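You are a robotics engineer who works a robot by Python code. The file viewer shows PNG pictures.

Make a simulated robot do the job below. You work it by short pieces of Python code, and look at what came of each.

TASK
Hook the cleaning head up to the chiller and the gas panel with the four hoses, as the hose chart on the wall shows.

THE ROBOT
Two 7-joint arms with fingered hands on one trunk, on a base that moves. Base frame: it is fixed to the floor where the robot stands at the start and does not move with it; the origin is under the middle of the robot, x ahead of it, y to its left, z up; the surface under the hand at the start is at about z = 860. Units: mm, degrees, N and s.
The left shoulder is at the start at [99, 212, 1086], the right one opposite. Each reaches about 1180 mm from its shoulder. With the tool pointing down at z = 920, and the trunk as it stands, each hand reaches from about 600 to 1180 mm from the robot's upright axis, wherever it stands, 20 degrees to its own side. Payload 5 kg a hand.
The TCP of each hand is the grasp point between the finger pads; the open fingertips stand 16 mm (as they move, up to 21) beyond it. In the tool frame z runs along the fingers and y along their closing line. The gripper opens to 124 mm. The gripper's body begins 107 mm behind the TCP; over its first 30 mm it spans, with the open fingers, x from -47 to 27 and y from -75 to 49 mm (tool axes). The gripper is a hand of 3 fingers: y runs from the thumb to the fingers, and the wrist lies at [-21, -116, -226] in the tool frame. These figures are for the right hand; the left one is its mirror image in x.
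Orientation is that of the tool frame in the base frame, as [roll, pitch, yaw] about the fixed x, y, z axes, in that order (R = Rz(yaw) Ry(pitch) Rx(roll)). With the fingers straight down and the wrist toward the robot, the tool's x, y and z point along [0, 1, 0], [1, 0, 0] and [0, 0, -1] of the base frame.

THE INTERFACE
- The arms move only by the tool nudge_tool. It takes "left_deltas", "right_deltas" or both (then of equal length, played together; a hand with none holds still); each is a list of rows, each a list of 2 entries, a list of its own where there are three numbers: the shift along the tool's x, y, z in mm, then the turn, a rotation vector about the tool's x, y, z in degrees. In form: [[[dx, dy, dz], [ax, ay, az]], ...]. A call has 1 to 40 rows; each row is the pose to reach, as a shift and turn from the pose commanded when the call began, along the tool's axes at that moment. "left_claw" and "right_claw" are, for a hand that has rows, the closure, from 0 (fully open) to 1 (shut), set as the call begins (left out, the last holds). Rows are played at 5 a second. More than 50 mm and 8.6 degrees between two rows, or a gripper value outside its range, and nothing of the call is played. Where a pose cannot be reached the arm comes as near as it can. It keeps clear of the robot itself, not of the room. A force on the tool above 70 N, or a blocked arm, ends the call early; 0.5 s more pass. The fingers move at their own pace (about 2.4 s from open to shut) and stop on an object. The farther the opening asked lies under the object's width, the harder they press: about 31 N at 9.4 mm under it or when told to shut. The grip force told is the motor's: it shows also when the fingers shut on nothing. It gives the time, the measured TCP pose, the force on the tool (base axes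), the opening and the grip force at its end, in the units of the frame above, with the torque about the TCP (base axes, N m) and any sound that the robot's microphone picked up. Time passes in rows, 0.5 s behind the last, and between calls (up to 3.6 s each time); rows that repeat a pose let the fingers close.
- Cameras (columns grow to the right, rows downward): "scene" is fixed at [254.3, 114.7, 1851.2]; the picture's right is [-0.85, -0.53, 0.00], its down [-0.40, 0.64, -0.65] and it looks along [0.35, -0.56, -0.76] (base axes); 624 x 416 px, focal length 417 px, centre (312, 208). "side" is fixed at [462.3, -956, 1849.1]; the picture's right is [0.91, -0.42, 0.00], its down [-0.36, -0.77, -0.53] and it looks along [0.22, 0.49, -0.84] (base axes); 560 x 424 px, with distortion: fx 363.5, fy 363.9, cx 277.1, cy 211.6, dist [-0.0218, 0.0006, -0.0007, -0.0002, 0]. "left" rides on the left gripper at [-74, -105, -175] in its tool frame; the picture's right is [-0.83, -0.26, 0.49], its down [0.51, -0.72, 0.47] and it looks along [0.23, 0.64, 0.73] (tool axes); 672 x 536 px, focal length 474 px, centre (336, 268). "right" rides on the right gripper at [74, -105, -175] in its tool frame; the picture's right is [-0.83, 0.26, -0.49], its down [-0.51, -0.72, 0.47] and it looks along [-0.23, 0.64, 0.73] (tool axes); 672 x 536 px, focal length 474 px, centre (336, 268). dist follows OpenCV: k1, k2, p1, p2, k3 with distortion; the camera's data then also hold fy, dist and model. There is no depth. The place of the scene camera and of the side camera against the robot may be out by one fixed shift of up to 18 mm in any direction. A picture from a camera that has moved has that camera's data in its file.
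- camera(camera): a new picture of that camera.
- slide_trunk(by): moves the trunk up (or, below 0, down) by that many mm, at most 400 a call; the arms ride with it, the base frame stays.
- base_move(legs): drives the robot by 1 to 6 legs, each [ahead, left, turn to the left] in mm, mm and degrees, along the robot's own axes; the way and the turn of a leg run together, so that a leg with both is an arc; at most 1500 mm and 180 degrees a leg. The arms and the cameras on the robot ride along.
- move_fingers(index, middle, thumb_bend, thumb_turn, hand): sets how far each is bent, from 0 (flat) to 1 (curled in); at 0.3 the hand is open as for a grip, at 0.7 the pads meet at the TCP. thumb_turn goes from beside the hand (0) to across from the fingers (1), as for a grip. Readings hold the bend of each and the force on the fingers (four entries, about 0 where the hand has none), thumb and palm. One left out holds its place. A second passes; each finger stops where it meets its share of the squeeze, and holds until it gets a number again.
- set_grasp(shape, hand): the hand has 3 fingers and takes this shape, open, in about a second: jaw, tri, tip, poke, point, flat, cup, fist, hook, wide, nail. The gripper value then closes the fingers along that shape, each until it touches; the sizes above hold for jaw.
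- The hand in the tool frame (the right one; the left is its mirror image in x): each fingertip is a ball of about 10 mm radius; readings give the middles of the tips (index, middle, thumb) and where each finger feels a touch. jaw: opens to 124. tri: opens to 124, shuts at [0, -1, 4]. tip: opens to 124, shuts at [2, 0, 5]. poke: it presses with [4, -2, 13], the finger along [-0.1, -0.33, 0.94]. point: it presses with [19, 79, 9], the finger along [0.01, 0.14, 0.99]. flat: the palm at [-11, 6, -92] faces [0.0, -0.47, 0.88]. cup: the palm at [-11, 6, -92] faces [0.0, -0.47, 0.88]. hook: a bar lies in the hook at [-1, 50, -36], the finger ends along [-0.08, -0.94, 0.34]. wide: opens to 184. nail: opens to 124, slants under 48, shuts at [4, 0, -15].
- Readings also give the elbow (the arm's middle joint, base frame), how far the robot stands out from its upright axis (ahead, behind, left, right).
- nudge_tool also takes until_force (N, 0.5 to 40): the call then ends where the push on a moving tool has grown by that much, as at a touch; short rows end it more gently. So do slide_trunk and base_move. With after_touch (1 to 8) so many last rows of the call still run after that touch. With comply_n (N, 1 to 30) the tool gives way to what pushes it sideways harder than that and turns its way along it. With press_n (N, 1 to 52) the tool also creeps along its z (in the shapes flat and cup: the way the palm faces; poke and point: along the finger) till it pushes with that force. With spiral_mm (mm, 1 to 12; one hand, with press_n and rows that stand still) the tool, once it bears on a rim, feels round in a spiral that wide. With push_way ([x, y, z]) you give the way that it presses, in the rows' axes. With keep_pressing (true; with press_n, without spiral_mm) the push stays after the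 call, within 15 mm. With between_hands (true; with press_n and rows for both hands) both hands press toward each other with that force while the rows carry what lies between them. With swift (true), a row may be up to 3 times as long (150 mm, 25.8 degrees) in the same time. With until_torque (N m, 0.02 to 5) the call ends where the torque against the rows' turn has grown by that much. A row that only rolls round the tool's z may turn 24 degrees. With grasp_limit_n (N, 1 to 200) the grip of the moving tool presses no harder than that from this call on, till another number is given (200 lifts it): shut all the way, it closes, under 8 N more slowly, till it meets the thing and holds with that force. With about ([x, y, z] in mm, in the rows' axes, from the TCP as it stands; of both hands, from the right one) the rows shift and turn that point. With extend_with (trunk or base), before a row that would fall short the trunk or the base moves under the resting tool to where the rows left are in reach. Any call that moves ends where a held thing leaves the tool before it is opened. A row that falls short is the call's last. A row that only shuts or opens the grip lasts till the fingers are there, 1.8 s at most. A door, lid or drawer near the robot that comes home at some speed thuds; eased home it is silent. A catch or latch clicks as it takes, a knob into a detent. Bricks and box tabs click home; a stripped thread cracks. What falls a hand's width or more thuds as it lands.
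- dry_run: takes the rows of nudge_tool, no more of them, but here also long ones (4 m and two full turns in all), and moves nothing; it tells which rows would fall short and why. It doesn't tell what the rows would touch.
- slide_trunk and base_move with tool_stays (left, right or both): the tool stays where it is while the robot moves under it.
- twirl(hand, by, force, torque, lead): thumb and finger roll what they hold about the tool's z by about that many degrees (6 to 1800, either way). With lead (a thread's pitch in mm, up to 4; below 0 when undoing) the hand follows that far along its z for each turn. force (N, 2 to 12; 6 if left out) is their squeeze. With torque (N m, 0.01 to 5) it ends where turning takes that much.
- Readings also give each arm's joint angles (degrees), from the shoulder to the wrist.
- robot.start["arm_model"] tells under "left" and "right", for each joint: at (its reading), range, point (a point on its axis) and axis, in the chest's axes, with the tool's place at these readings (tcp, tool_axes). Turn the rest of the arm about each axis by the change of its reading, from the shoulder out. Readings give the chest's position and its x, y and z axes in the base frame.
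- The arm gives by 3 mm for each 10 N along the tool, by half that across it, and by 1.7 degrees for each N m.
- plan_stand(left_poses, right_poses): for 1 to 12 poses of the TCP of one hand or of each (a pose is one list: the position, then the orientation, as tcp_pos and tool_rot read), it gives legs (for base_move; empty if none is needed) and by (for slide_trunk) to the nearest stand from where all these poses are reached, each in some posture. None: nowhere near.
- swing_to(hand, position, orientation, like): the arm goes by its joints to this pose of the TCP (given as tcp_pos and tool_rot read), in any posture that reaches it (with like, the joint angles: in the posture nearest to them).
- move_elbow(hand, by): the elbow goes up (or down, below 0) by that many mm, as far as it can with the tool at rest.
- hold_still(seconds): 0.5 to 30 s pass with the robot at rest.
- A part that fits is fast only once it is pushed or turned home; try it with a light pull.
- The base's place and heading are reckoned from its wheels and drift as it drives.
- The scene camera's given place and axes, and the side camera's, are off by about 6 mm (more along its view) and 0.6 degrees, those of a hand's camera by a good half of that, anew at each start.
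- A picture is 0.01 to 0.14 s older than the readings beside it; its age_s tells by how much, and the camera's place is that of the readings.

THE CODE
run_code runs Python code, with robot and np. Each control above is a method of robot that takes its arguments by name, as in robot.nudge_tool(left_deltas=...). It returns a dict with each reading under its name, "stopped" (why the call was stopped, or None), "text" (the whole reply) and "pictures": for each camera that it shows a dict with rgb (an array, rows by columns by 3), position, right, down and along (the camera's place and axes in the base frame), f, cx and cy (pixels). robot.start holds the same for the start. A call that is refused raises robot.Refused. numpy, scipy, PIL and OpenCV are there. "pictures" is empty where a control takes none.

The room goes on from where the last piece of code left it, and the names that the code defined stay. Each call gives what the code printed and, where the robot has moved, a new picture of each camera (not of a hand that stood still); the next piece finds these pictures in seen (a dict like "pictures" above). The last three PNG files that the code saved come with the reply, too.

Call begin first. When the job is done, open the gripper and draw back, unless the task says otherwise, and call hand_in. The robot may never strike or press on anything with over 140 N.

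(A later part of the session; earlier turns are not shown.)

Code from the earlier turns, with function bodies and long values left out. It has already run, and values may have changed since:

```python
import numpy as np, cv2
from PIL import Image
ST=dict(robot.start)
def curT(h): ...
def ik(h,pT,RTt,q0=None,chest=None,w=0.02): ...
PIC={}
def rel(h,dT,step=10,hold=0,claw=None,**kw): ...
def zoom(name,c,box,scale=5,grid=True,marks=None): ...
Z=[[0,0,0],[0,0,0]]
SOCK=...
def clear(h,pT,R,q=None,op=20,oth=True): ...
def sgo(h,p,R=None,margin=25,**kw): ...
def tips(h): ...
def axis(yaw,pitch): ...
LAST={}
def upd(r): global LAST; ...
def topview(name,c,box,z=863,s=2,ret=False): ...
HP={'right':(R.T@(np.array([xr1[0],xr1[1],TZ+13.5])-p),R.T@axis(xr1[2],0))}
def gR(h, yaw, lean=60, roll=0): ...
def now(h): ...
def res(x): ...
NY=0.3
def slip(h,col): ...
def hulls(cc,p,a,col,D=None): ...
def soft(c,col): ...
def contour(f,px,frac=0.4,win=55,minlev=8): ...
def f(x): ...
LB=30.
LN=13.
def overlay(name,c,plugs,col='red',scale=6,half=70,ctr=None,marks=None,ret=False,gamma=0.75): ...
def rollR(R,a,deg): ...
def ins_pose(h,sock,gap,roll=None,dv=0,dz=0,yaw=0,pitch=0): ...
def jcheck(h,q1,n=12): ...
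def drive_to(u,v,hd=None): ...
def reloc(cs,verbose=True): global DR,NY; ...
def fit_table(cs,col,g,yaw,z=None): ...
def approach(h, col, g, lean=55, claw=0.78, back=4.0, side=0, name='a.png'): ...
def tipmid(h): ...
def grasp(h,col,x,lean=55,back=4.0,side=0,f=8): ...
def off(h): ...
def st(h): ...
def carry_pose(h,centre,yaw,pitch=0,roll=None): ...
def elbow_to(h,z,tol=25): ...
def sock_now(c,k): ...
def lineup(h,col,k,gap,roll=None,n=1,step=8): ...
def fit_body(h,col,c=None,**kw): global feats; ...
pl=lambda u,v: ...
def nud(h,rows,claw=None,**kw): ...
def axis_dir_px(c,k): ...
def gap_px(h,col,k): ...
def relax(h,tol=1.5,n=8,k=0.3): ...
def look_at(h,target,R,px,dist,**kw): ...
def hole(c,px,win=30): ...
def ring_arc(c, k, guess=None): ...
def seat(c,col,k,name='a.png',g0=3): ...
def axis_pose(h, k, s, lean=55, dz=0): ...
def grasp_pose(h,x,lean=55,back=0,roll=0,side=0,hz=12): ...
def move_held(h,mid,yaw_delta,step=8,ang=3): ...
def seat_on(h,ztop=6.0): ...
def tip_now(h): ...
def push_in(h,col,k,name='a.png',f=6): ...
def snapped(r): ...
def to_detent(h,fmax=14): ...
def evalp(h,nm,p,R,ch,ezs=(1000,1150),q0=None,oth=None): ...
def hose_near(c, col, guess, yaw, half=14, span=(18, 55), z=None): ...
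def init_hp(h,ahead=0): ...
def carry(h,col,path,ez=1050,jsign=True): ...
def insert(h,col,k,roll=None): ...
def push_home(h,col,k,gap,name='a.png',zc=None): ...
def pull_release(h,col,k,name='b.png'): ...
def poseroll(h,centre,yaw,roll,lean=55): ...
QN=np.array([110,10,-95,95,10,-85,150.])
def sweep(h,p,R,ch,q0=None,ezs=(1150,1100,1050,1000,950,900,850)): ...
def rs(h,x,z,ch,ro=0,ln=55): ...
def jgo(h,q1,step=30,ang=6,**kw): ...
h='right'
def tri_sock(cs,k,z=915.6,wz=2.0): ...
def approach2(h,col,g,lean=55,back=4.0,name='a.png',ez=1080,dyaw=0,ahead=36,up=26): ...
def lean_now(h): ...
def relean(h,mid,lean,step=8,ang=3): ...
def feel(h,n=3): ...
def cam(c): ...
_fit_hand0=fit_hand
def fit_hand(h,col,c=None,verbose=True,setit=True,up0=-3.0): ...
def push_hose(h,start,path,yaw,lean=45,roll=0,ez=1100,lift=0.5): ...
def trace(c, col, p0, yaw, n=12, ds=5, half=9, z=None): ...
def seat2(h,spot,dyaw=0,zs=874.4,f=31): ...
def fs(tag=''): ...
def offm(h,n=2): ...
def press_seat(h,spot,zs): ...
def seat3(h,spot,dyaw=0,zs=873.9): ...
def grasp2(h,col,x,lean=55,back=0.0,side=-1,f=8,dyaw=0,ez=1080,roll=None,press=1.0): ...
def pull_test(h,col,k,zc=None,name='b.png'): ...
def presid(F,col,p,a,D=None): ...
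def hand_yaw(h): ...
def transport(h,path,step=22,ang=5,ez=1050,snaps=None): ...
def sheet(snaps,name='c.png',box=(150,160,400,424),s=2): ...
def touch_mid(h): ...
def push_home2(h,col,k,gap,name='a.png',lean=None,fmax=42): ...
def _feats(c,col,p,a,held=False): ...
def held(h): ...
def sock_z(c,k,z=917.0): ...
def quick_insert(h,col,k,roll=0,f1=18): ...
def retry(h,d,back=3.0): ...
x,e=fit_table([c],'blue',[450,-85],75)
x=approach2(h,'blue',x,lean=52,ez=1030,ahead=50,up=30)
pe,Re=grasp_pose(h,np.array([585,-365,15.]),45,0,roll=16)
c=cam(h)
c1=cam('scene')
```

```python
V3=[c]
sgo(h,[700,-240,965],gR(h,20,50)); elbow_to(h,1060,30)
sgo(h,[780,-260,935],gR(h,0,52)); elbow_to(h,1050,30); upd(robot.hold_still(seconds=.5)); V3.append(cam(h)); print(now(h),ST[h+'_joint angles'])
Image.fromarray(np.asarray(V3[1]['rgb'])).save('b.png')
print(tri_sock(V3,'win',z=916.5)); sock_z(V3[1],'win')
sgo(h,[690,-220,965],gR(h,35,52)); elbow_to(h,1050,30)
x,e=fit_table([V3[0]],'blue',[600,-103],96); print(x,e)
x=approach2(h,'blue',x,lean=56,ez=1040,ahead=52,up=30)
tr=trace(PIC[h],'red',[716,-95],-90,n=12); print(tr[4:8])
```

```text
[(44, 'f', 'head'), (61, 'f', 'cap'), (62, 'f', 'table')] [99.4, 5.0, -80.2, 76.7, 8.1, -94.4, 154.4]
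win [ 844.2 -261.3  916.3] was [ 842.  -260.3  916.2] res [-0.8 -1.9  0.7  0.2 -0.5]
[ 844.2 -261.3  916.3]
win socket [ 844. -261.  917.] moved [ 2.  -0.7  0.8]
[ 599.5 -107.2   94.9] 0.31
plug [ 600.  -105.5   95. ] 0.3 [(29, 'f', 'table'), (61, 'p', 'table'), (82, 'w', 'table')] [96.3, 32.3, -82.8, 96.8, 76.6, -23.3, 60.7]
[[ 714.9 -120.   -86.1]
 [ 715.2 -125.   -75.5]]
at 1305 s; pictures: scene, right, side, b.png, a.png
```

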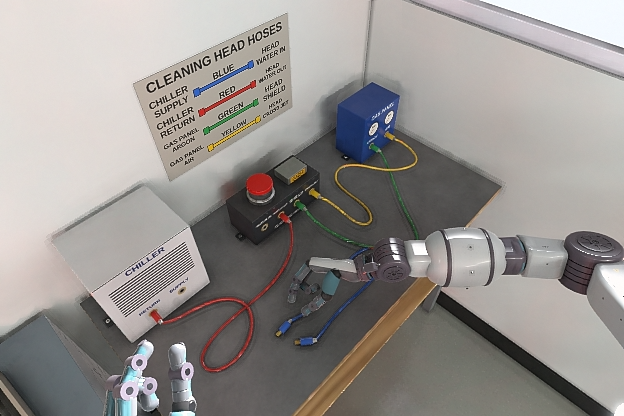

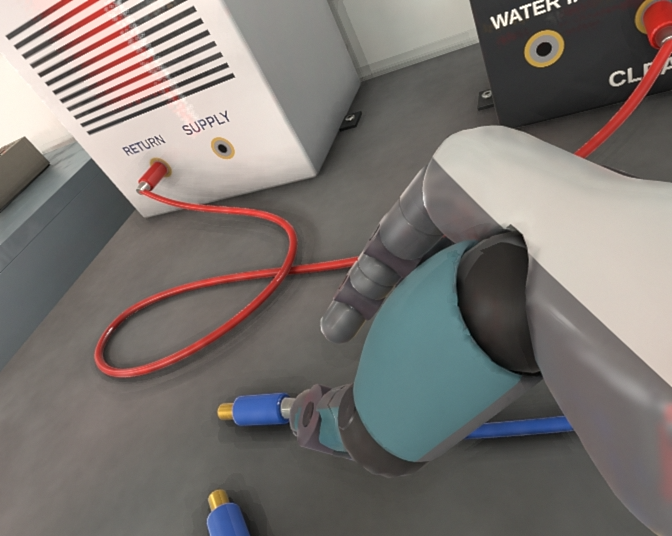

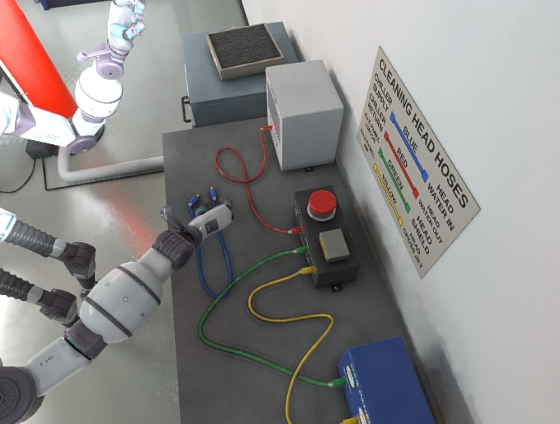

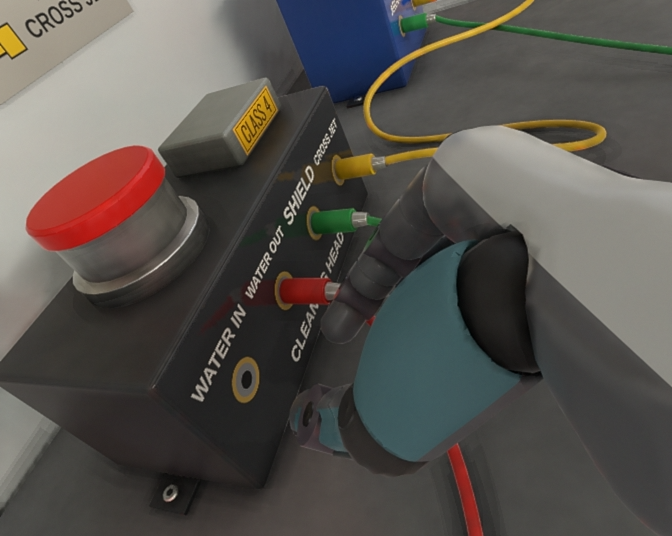

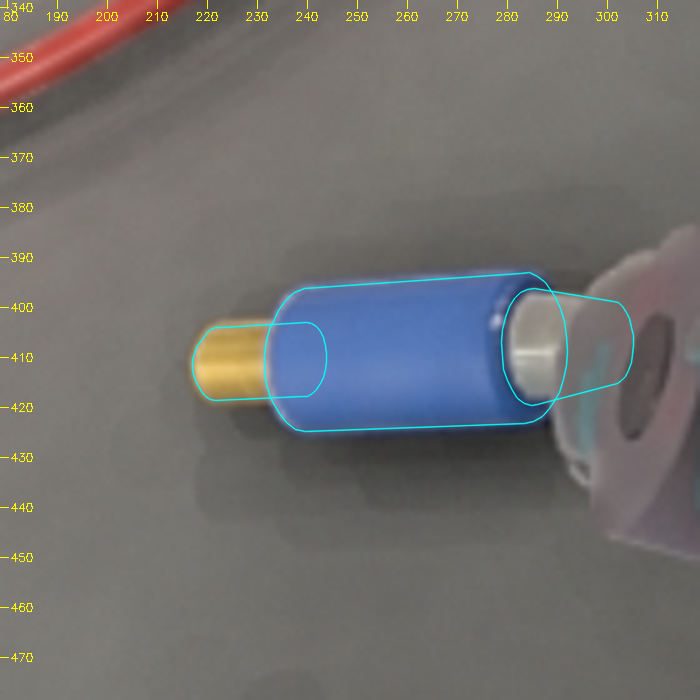

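```python
import inspect
from PIL import Image
c=cam('right'); Image.fromarray(c['rgb']).save('a.png')
cs=cam('side'); cc_=cam('scene')
topview('b.png',cc_,(430,900,-520,230),s=1.6)
topview('c.png',cs,(430,900,-520,230),s=1.6)
print(now(h),ST[h+'_width'])
```

```text
[(29, 'f', 'table'), (61, 'p', 'table'), (82, 'w', 'table')] 26.9
at 1305 s; pictures: a.png, b.png, c.png
```

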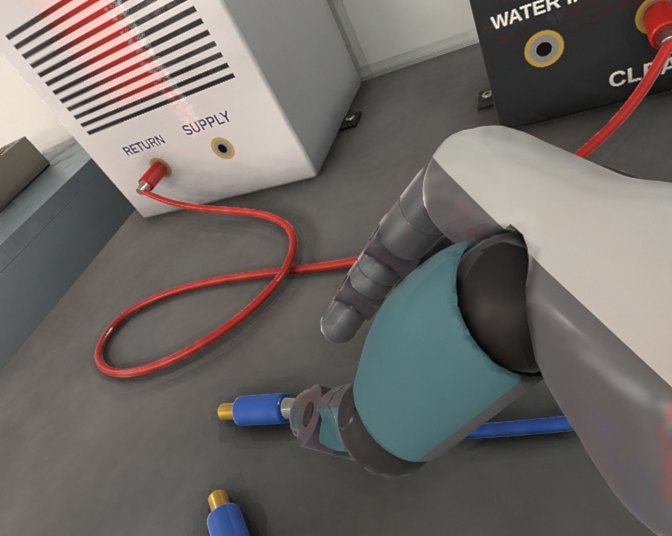

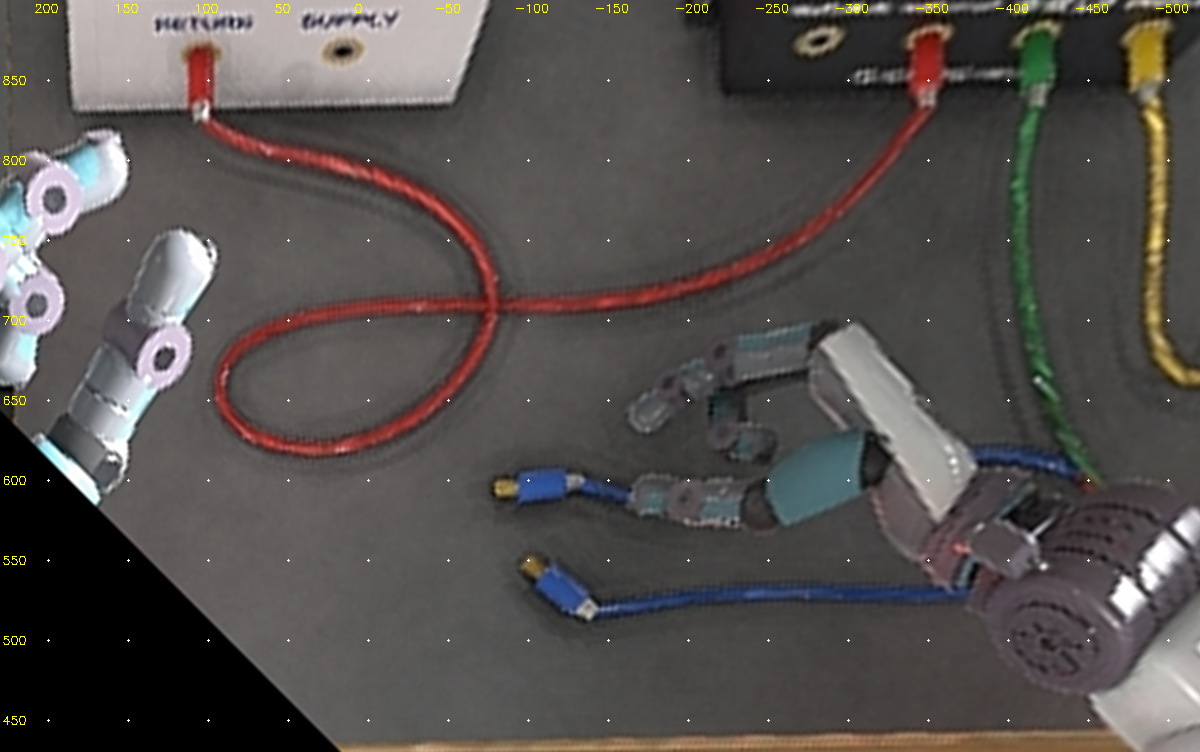

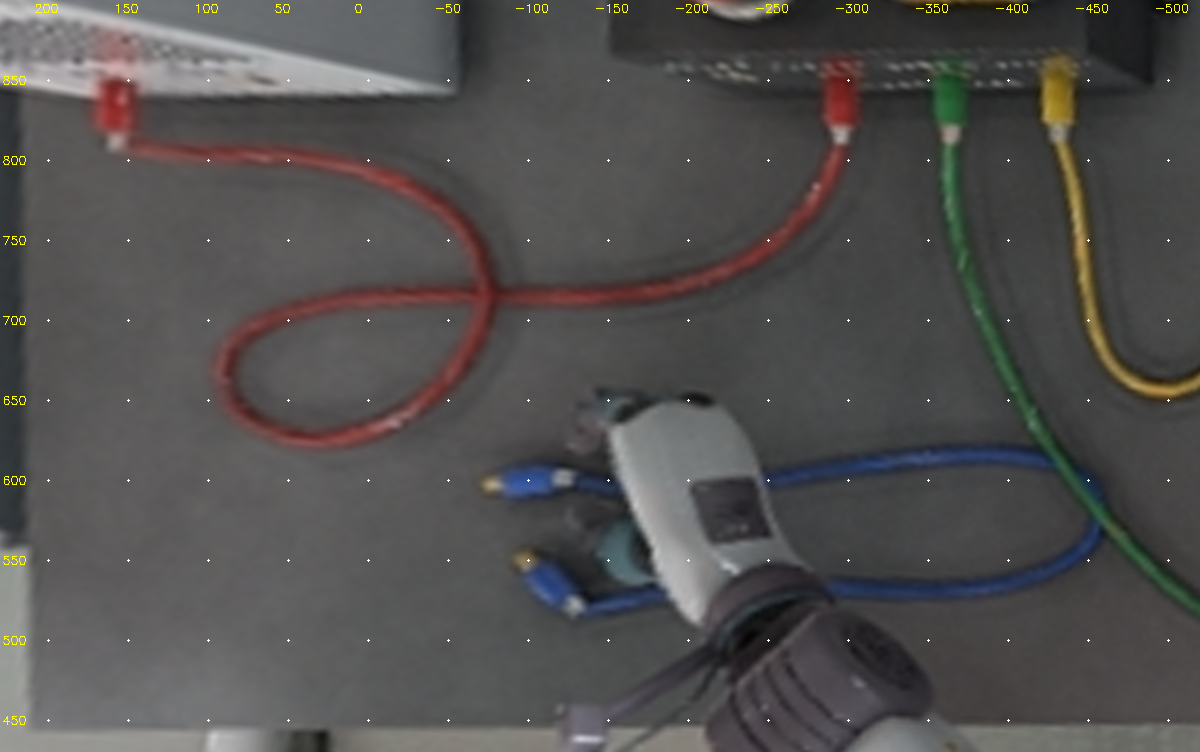

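```python
h='right'; col='blue'; k='win'
nud(h,[Z]*3,claw=0.8)
grasp2(h,'blue',x,lean=57,back=2.0,side=-1,ez=1040,f=8)
print('held',held(h),ST[h+'_width'])
ok=False
if held(h):
    ok=seat3(h,[714.8,-130],-24)
    print('seated',ok,held(h))
    if ok:
        ok=transport(h,[([730,-200,920],35),([765,-260,912],0)])
        print('transported',ok)
c=cam(h); Image.fromarray(c['rgb']).save('a.png')
```

```text
STOP: stopped in row 10 (right hand): the force on the tool changed by as much as was asked; the comm
down [ 623.2 -107.   873.4] [ 577.7 -110.1  875.9] [[-5.8, 22.7, 15.9], None, None] [(3, 'f', 'table'), (33, 'p', 'table'), (59, 'w', 'table')] [93.1, 27.3, -81.9, 95.7, 68.4, -25.9, 68.7]
w 10.1 gf 8.1 touch [[0.1, 6.6, 5.9], None, [-1.3, -8.4, 5.0]] ff [6.9, 0.0, 0.0, 0.0, 6.6, 0.0] tips [[2.9, 12.7, 4.9], [-11.9, -3.8, -69.8], [0.8, -17.4, 2.2]]
ahead 2.6973068518272885 mid z 873.0206760707351
held True 10.1
STOP: stopped in row 6 (right hand): the force on the tool changed by as much as was asked; the comma
mid [ 715.7 -127.4  879.3] F [-0.9 -0.4  1.3] off [-2.5, -2.8] w 10.0 gf 8.1 6.1 6.3
mid [ 715.7 -128.8  874.3] F [0.6 0.1 0.8] off None w 15.8 gf 0.1 0.3 0.6
mid [ 715.5 -128.4  874.4] F [-0.2  0.1  0. ] off [-0.8, -0.4] w 10.6 gf 14.3 13.6 13.6
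mid [ 715.  -128.2  883.9] F [ 0.5  0.2 -1.2] off [-0.8, -0.3] w 10.6 gf 13.7 13.7 13.6
SEAT 0 -0.5166666666666667
seated True True
mid [ 728.9 -201.2  921.1] F [-0.6  0.9  0.7] off [-1.0, 0.4] w 10.6 gf 14.3 13.2 13.6
     [77.4, 10.6, -58.2, 95.3, -3.9, -74.7, 127.9] 902.4672065742718 [(48, 'fore', 'table'), (49, 'f', 'table')]
mid [ 764.4 -261.2  913.1] F [ 0.3 -0.1  0. ] off [-0.3, -0.1] w 9.1 gf 14.4 13.2 13.6
     [93.4, 5.3, -76.5, 79.4, 0.2, -97.1, 159.2] 1005.2928173700121 [(41, 'f', 'table'), (63, 'f', 'head')]
transported True
at 1330 s; pictures: scene, right, side, a.png
```

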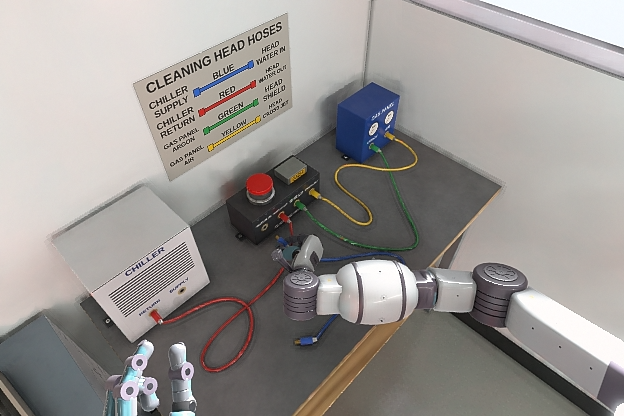

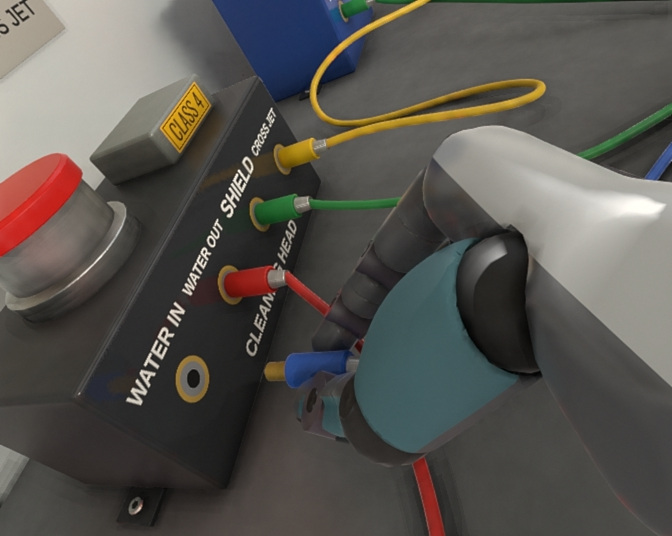

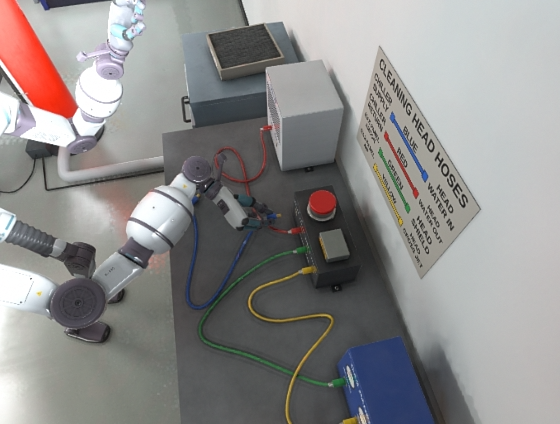

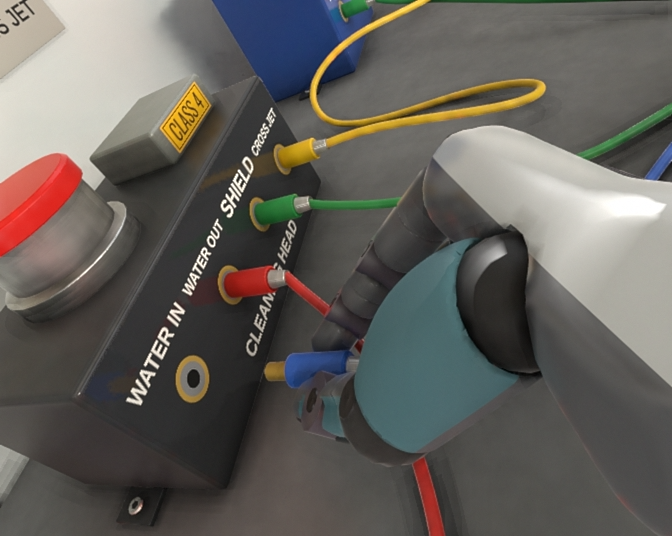

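```python
ft=np.array(ST[h+'_fingertips']); a0=np.array([0.62,-0.1,0.78]); HP[h]=((ft[0]+ft[2])/2,a0/np.linalg.norm(a0))
fit_hand(h,col)
quick_insert(h,col,k)
```

```text
in hand [ 3.1 -2.3  7.1] [0.599, -0.08, 0.797] ahead 3.4 side -0.1 up -0.4 | yaw 0.2 pitch 3.8 tip [ 795.8 -262.1  914.5] res 0.27 89 61
in hand [ 3.2 -2.3  7.1] [0.599, -0.08, 0.797] ahead 3.4 side -0.2 up -0.4 | yaw 0.2 pitch 3.8 tip [ 795.8 -262.   914.5] res 0.24 90 61
win socket [ 841.5 -259.7  917. ] moved [-2.6  1.3  0. ]
in hand [ 3.4 -3.4  6.2] [0.594, -0.122, 0.795] ahead 2.1 side -1.1 up -0.3 | yaw 2.5 pitch -1.1 tip [ 826.4 -256.9  917.9] res 0.32 92 62
win socket [ 842.4 -258.7  917. ] moved [1. 1. 0.]
  tip-sock [-16.    1.7   0.9] off [-0.5, -0.0] w 8.2 52.10108694896091
in hand [ 4.3 -2.5  6.5] [0.596, -0.121, 0.794] ahead 2.9 side 0.3 up 0.2 | yaw 0.1 pitch -1.1 tip [ 830.1 -261.6  917.6] res 0.30 92 61
win socket [ 843.6 -260.5  917. ] moved [ 1.1 -1.8  0. ]
  tip-sock [-13.5  -1.1   0.6] off [-0.4, -0.2] w 8.2 52.0
  err [ 0.1  0.5 -0.7]
STOP: stopped in row 11 (right hand): the force on the tool changed by as much as was asked; the comm
mid [ 817.5 -259.8  917.5] F [-0.6 -0.9 -1.1] off [-0.7, 0.4] w 7.2 gf 30.4 29.5 28.9
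advanced [ 9.5 -1.   1.5]
at 1336 s; pictures: scene, right, side, b.png, a.png
```

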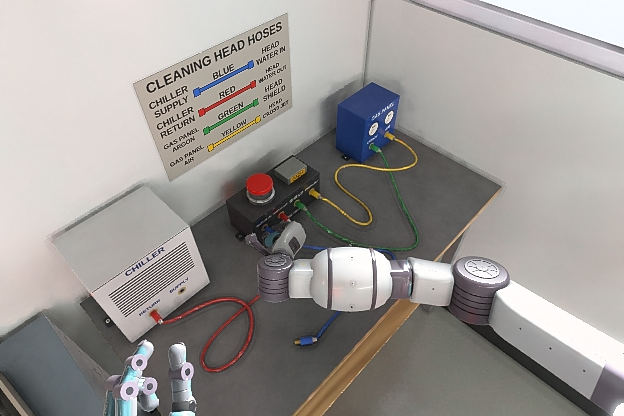

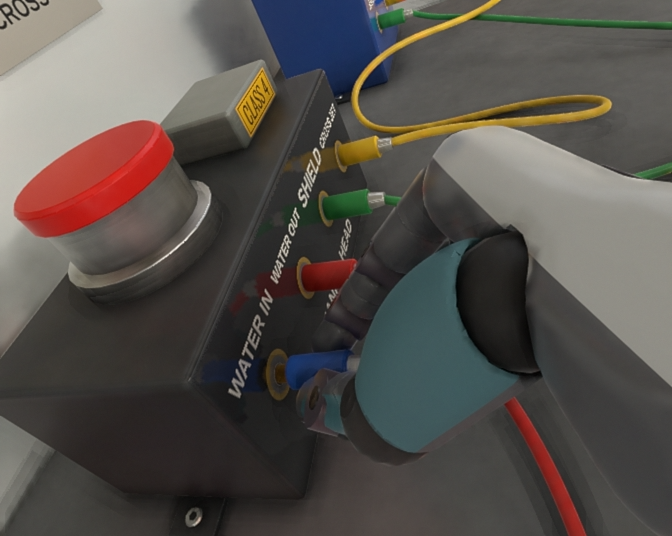

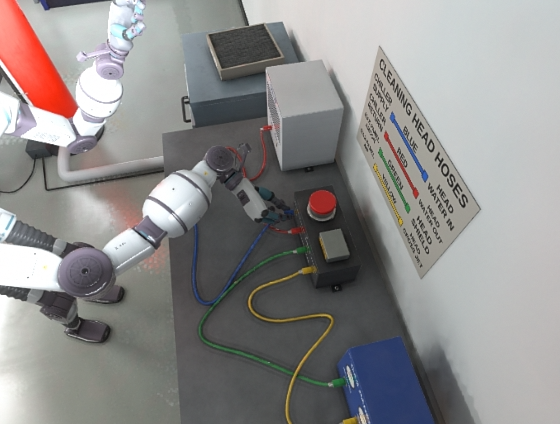

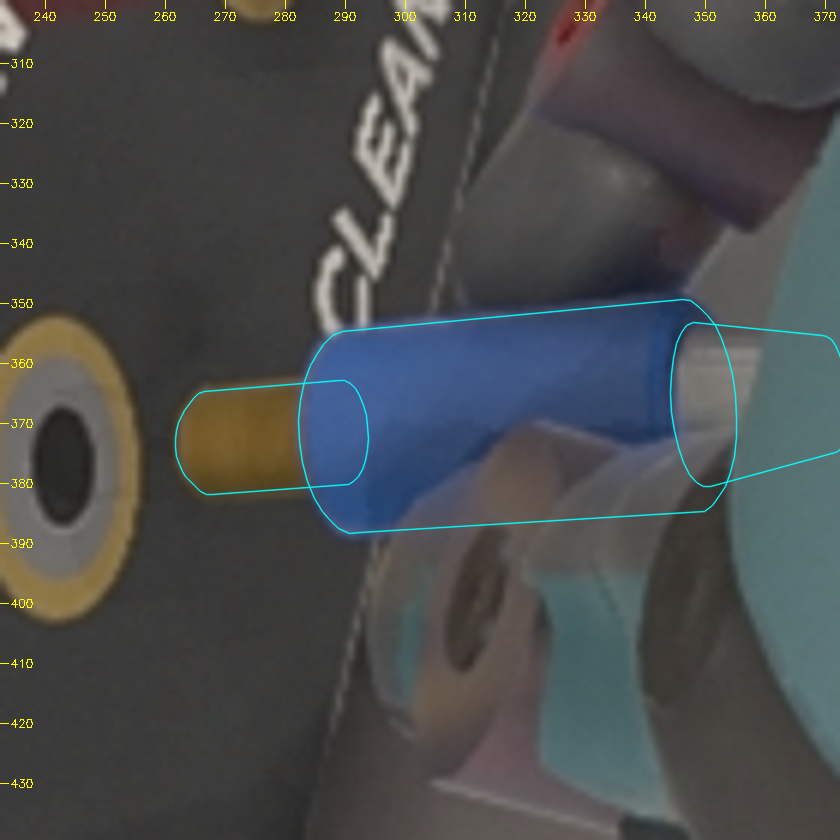

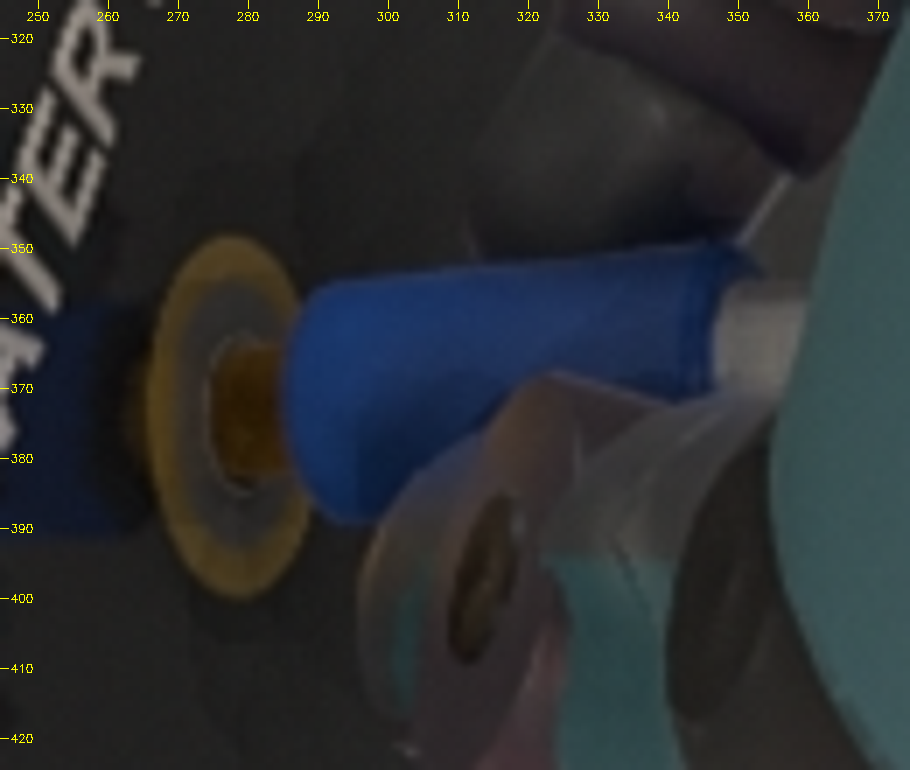

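```python
SOCK[k][0]=843.0
sn=to_detent(h,11); print('snap',sn)
c=cam(h); zoom('b.png',c,(245,315,375,425),7)
o=fit_hand(h,col); p,a=o[1],o[2]; print('gap',SOCK[k]-(p+a*LB/2))
```

```text
mid [ 821.5 -259.3  916.5] F [-12.6  -1.9  -0.5] off [0.5, 0.5] w 7.1 gf 31.2 31.7 30.3
snap False
in hand [ 3.5 -2.6  6.6] [0.601, -0.118, 0.791] ahead 3.9 side -0.5 up -0.0 | yaw 0.3 pitch -0.6 tip [ 852.6 -259.8  916.7] res 0.40 89 38
gap [ 3.4 -0.6  0.1]
at 1340 s; pictures: scene, right, side, b.png
```

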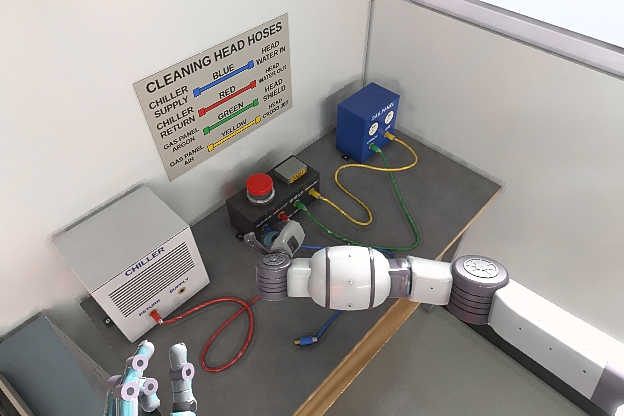

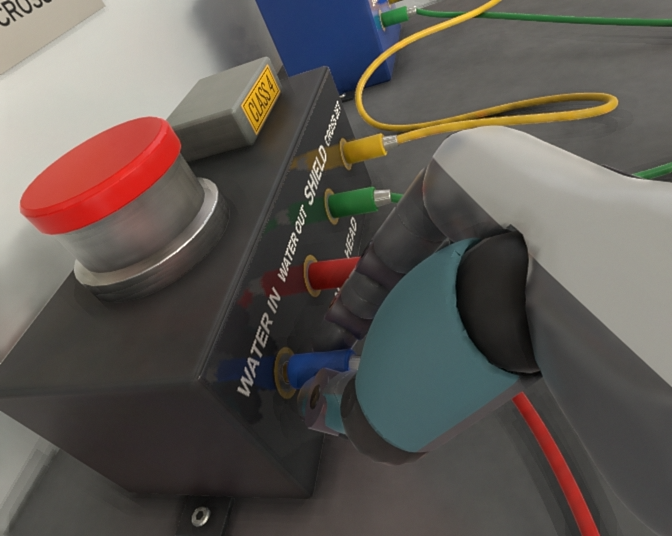

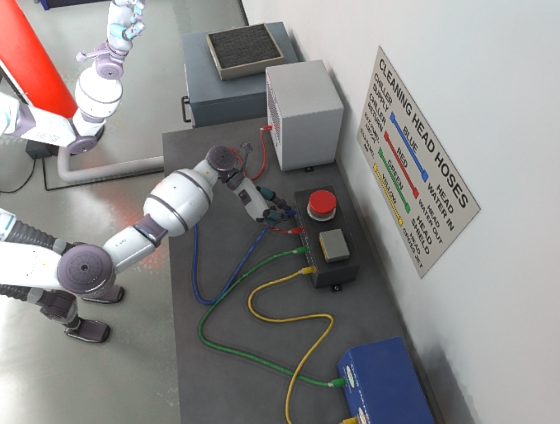

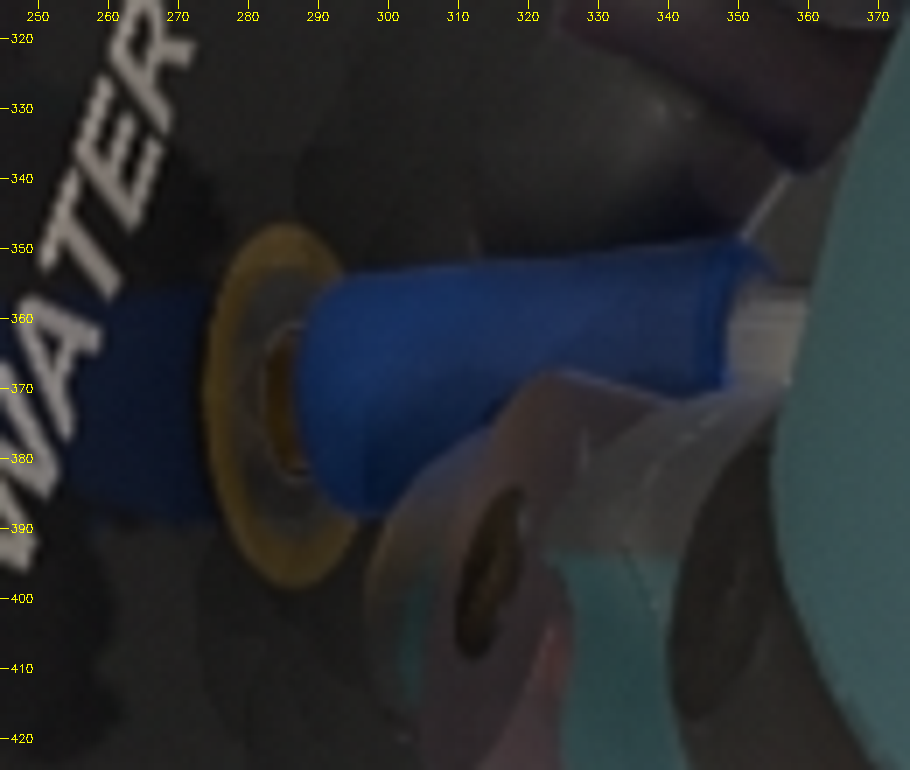

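```python
r=push_home2(h,col,k,4.5); print(r)
c=cam(h); zoom('a.png',c,(242,310,382,430),6); print(held(h),ST[h+'_width'])
```

```text
relaxed [ 0.6  0.5 -0.7]
axis point [ 822.7 -259.4  916.8]
err [0.3 0.6 0.2]
mid [ 801.6 -260.7  914.4] F [-1.3 -0.5  0.1] off [-0.4, 1.4] w 2.7 gf 30.6 28.1 25.4
relaxed [-1.3 -0.5  0.1]
mid [ 801.7 -261.6  913.8] F [-7.3 -1.4 -0.5] off [0.2, 3.2] w 2.7 gf 30.6 29.8 26.0
mid [ 802.1 -261.9  914.2] F [-13.4  -2.3   0.6] off [0.6, 2.8] w 2.7 gf 31.1 32.8 25.6
mid [ 803.4 -262.3  914.6] F [-17.2  -2.5   0.9] off [0.5, 3.4] w 2.7 gf 30.9 33.8 25.6
mid [ 805.  -263.1  914.5] F [-24.9  -3.    0.5] off [0.6, 3.6] w 2.3 gf 30.9 36.9 23.6
mid [ 805.3 -263.3  914.5] F [-26.9  -3.4  -0.5] off [0.6, 3.9] w 2.4 gf 31.1 38.2 23.8
mid [ 804.7 -263.4  914.2] F [-32.9  -1.7  -0.1] off [1.2, 3.6] w 2.4 gf 30.7 41.0 24.1
mid [ 804.4 -264.4  914.3] F [-41.3  -3.3   1. ] off [0.7, 3.7] w 2.4 gf 30.5 45.7 24.9
mid [ 804.4 -265.1  910.7] F [-46.1  -4.5  -2.7] off [1.7, 6.5] w 3.0 gf 31.2 50.2 23.2
relaxed [-1.8 -0.5 -0.3]
snapped False
False
False 2.4
at 1358 s; pictures: scene, right, side, a.png
```

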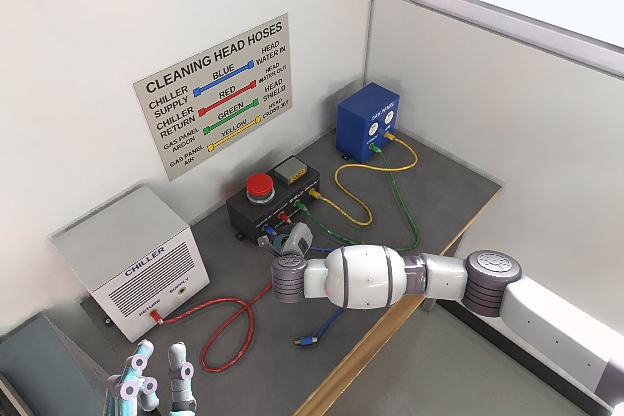

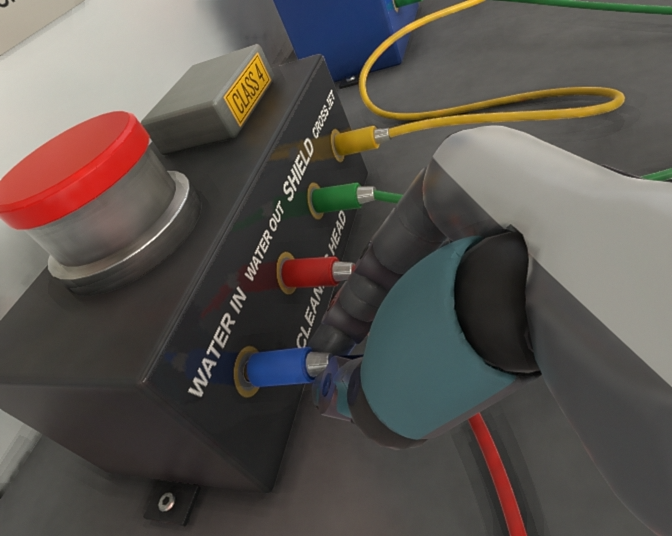

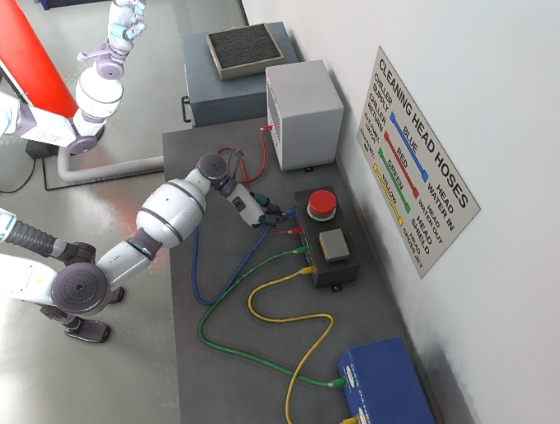

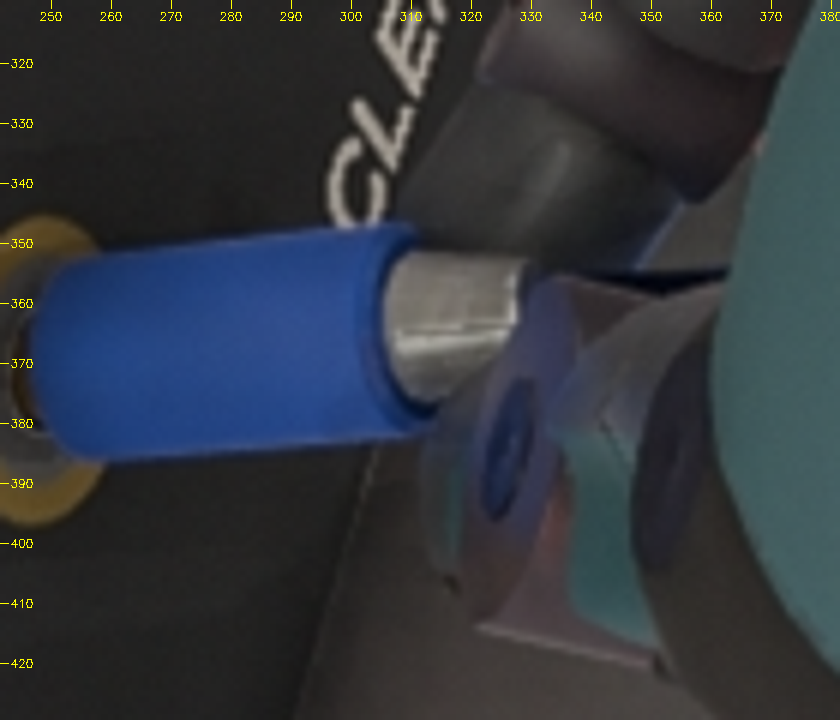

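```python
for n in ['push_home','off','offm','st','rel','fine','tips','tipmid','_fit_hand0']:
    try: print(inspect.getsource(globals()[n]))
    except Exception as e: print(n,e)
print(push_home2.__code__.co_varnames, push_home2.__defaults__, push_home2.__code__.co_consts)
c=cam(h); zoom('a.png',c,(215,320,375,420),7)
print(tips(h), LAST.get(h+'_touch'), ST[h+'_joint angles'])
```

```text
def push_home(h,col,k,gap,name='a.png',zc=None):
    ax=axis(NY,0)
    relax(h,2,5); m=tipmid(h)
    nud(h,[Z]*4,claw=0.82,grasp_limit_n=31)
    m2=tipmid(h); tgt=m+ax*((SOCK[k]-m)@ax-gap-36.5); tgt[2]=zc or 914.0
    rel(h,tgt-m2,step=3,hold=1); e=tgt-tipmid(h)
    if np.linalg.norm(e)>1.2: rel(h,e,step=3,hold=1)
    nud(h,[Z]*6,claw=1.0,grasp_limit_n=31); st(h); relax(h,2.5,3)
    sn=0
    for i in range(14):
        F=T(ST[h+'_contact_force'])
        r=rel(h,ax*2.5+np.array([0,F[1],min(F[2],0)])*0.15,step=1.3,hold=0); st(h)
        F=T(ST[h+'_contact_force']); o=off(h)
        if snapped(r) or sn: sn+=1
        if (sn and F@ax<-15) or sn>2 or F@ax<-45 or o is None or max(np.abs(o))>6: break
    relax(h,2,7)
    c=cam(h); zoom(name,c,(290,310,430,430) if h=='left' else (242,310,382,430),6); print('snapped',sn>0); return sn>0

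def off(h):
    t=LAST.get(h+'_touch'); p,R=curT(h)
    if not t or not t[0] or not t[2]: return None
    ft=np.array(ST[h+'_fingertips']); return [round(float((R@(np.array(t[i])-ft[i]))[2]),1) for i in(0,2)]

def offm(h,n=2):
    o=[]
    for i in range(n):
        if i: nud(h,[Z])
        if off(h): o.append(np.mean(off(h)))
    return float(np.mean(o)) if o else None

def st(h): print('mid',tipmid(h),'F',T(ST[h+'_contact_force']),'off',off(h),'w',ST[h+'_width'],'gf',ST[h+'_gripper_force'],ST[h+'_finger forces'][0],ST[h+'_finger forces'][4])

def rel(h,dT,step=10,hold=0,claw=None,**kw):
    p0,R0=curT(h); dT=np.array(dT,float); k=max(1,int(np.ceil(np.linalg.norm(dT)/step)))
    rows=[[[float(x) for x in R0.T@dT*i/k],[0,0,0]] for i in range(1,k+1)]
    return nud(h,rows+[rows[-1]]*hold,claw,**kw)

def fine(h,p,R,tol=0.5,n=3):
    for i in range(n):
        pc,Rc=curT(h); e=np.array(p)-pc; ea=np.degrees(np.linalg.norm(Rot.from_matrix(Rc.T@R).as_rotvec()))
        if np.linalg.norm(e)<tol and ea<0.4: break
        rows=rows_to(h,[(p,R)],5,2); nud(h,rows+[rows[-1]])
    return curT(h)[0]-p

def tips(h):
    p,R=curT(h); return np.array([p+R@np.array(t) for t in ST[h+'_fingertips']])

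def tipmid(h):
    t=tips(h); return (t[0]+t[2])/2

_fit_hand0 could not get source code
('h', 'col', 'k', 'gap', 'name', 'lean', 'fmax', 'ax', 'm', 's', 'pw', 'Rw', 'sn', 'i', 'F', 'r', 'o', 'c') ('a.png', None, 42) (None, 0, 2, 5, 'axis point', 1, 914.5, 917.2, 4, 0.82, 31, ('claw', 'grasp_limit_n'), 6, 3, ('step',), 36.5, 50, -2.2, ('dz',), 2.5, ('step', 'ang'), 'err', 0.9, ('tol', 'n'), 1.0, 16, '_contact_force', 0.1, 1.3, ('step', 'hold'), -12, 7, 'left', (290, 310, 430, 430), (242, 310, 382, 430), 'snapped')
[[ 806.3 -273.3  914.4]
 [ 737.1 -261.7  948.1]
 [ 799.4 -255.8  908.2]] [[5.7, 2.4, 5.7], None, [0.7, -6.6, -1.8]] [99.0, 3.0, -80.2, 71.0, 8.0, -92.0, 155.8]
at 1358 s; pictures: a.png
```

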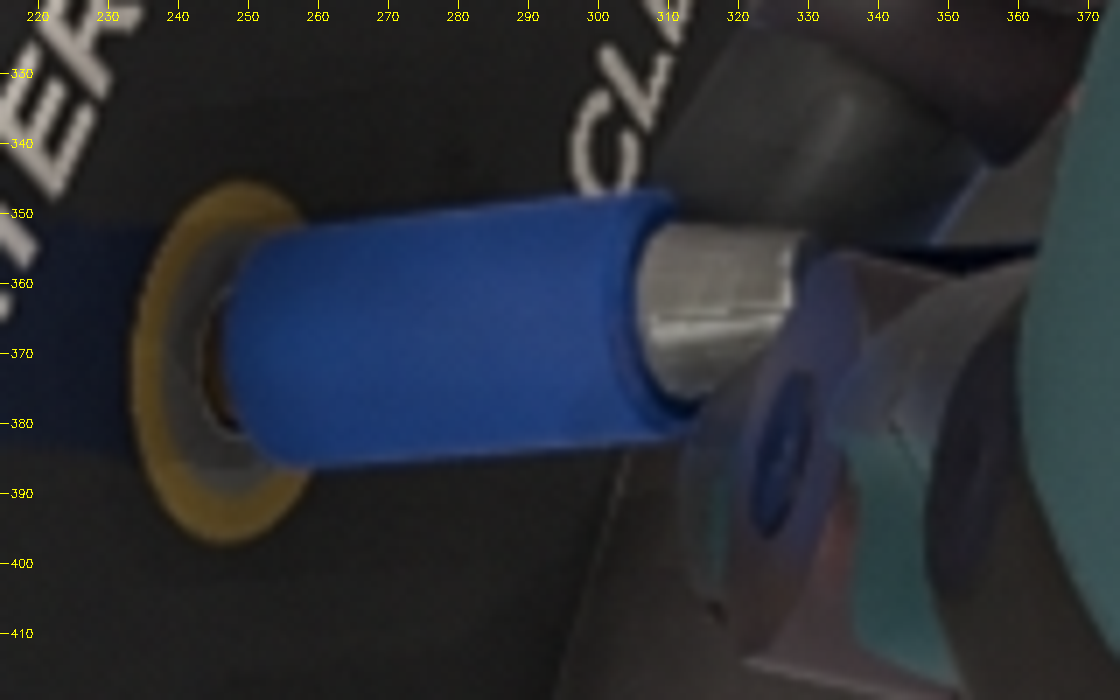

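```python
print(ST[h+'_fingertips'])
nud(h,[Z]*4,claw=0.82,grasp_limit_n=31); print(tips(h)[[0,2]],ST[h+'_fingertips'],lean_now(h),hand_yaw(h)); st(h)
c=cam(h); zoom('a.png',c,(215,320,375,420),7)
```

```text
[[4.3, 7.3, 3.7], [-11.8, -2.9, -71.7], [-5.4, -9.9, 1.9]]
[[ 804.3 -287.8  912.3]
 [ 802.4 -245.   912.8]] [[2.2, 20.9, 5.3], [-13.0, -4.9, -56.6], [-0.1, -21.9, 3.2]] 52.032987664340645 2.537530189949379
mid [ 803.3 -266.4  912.5] F [ 0.1 -0.9 -0.4] off None w 22.5 gf 0.0 0.0 0.1
at 1360 s; pictures: scene, right, side, a.png
```

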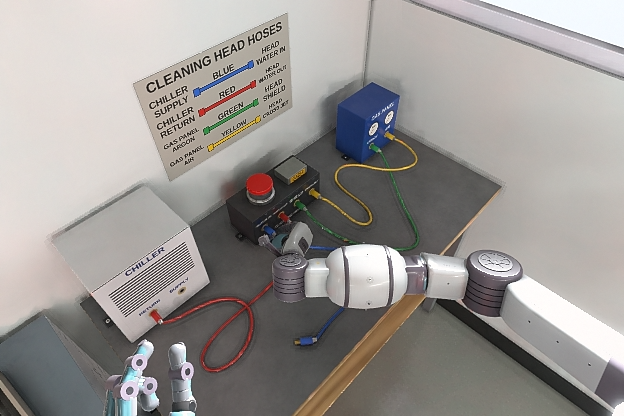

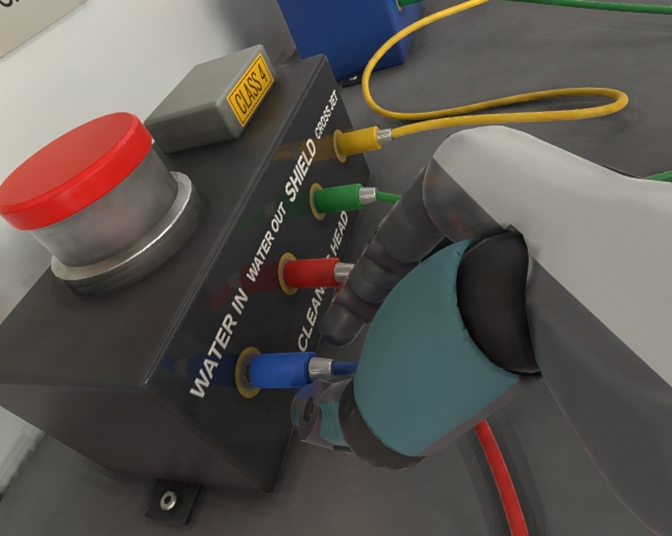

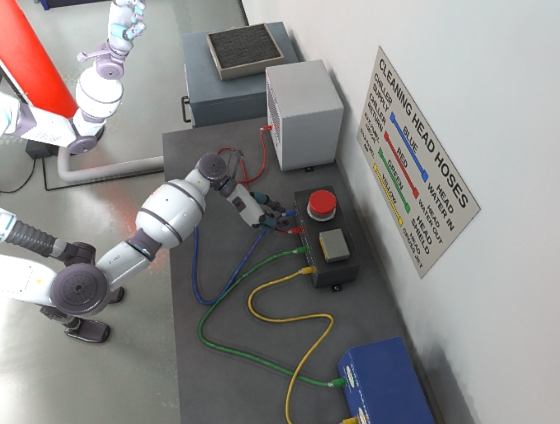

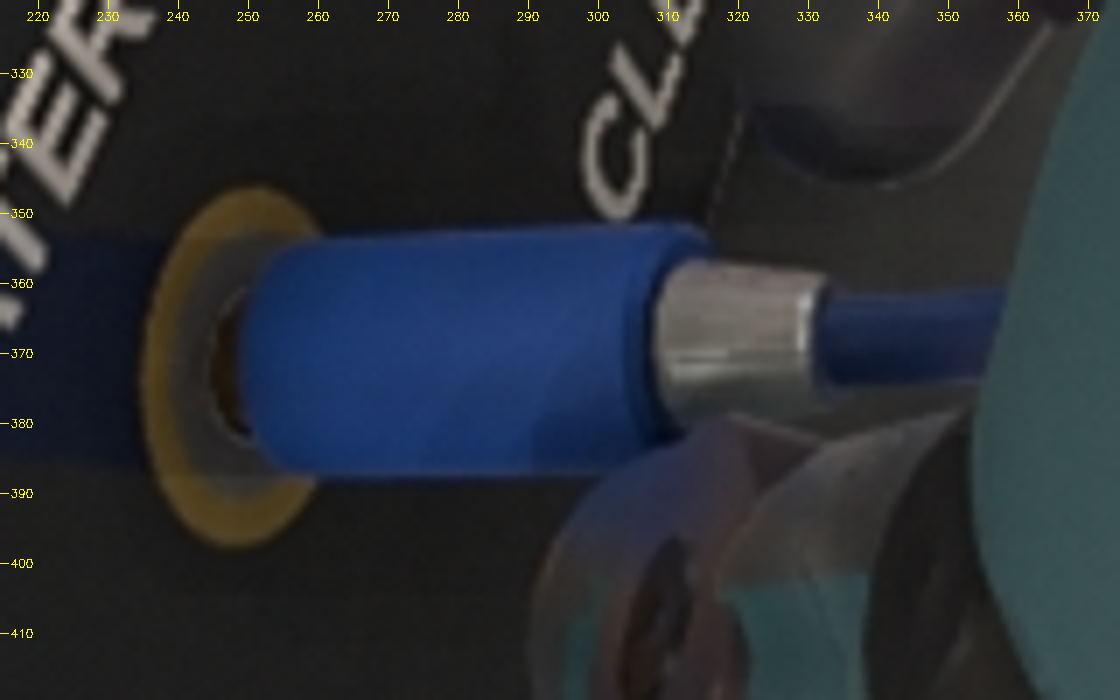

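```python
p0,R0=curT(h); ax=axis(NY,0)
old=HP[h]; HP[h]=(R0.T@(SOCK[k]-ax*(3.5+LB/2)-p0),R0.T@ax)
o=_fit_hand0(h,col,c,True,True,0.3); print(o[1],o[2]); overlay('b.png',c,[(o[1],o[2])],col,half=70,scale=6); sock_z(c,k)
print(LB,LN,[ (j['range']) for j in robot.start['arm_model']['right']['joints']] if 'joints' in robot.start['arm_model']['right'] else robot.start['arm_model']['right'])
```

```text
in hand [14.9 -2.3 22. ] [0.596, -0.034, 0.802] ahead 22.6 side -1.0 up 0.5 | yaw 0.4 pitch -1.3 tip [ 853.9 -265.   911.9] res 1.57 84 117
[ 825.9 -265.2  912.6] [ 1.  0. -0.]
ring not found
30.0 13.0 {'at': [34.79, 85.14, 61.32, 105.34, 92.42, -113.02, 12.03], 'range': [[-66.0, 170.0], [-23.0, 147.0], [-147.0, 147.0], [2.0, 144.0], [-164.0, 164.0], [-115.0, 115.0], [-172.0, 172.0]], 'point': [[20.0, -128.0, 0.0], [20.0, -211.7, 0.0], [26.9, -354.7, -10.0], [39.3, -691.1, 2.3], [24.0, -699.2, 147.1], [-10.2, -641.5, 439.8], [42.4, -641.5, 423.9]], 'axis': [[0.0, -1.0, 0.0], [-0.8212, 0.0, -0.5706], [0.0483, -0.9964, -0.0695], [-0.9933, -0.0406, -0.1079], [-0.1137, 0.192, 0.9748], [0.0609, -0.978, 0.1998], [0.9571, 0.0004, -0.2896]], 'slides': [False, False, False, False, False, False, False], 'tcp': [216.3, -620.1, 326.1], 'tool_axes': [[-0.0005, 1.0, -0.0003], [0.8073, 0.0006, 0.5901], [0.5901, 0.0001, -0.8073]]}
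at 1360 s; pictures: b.png
```

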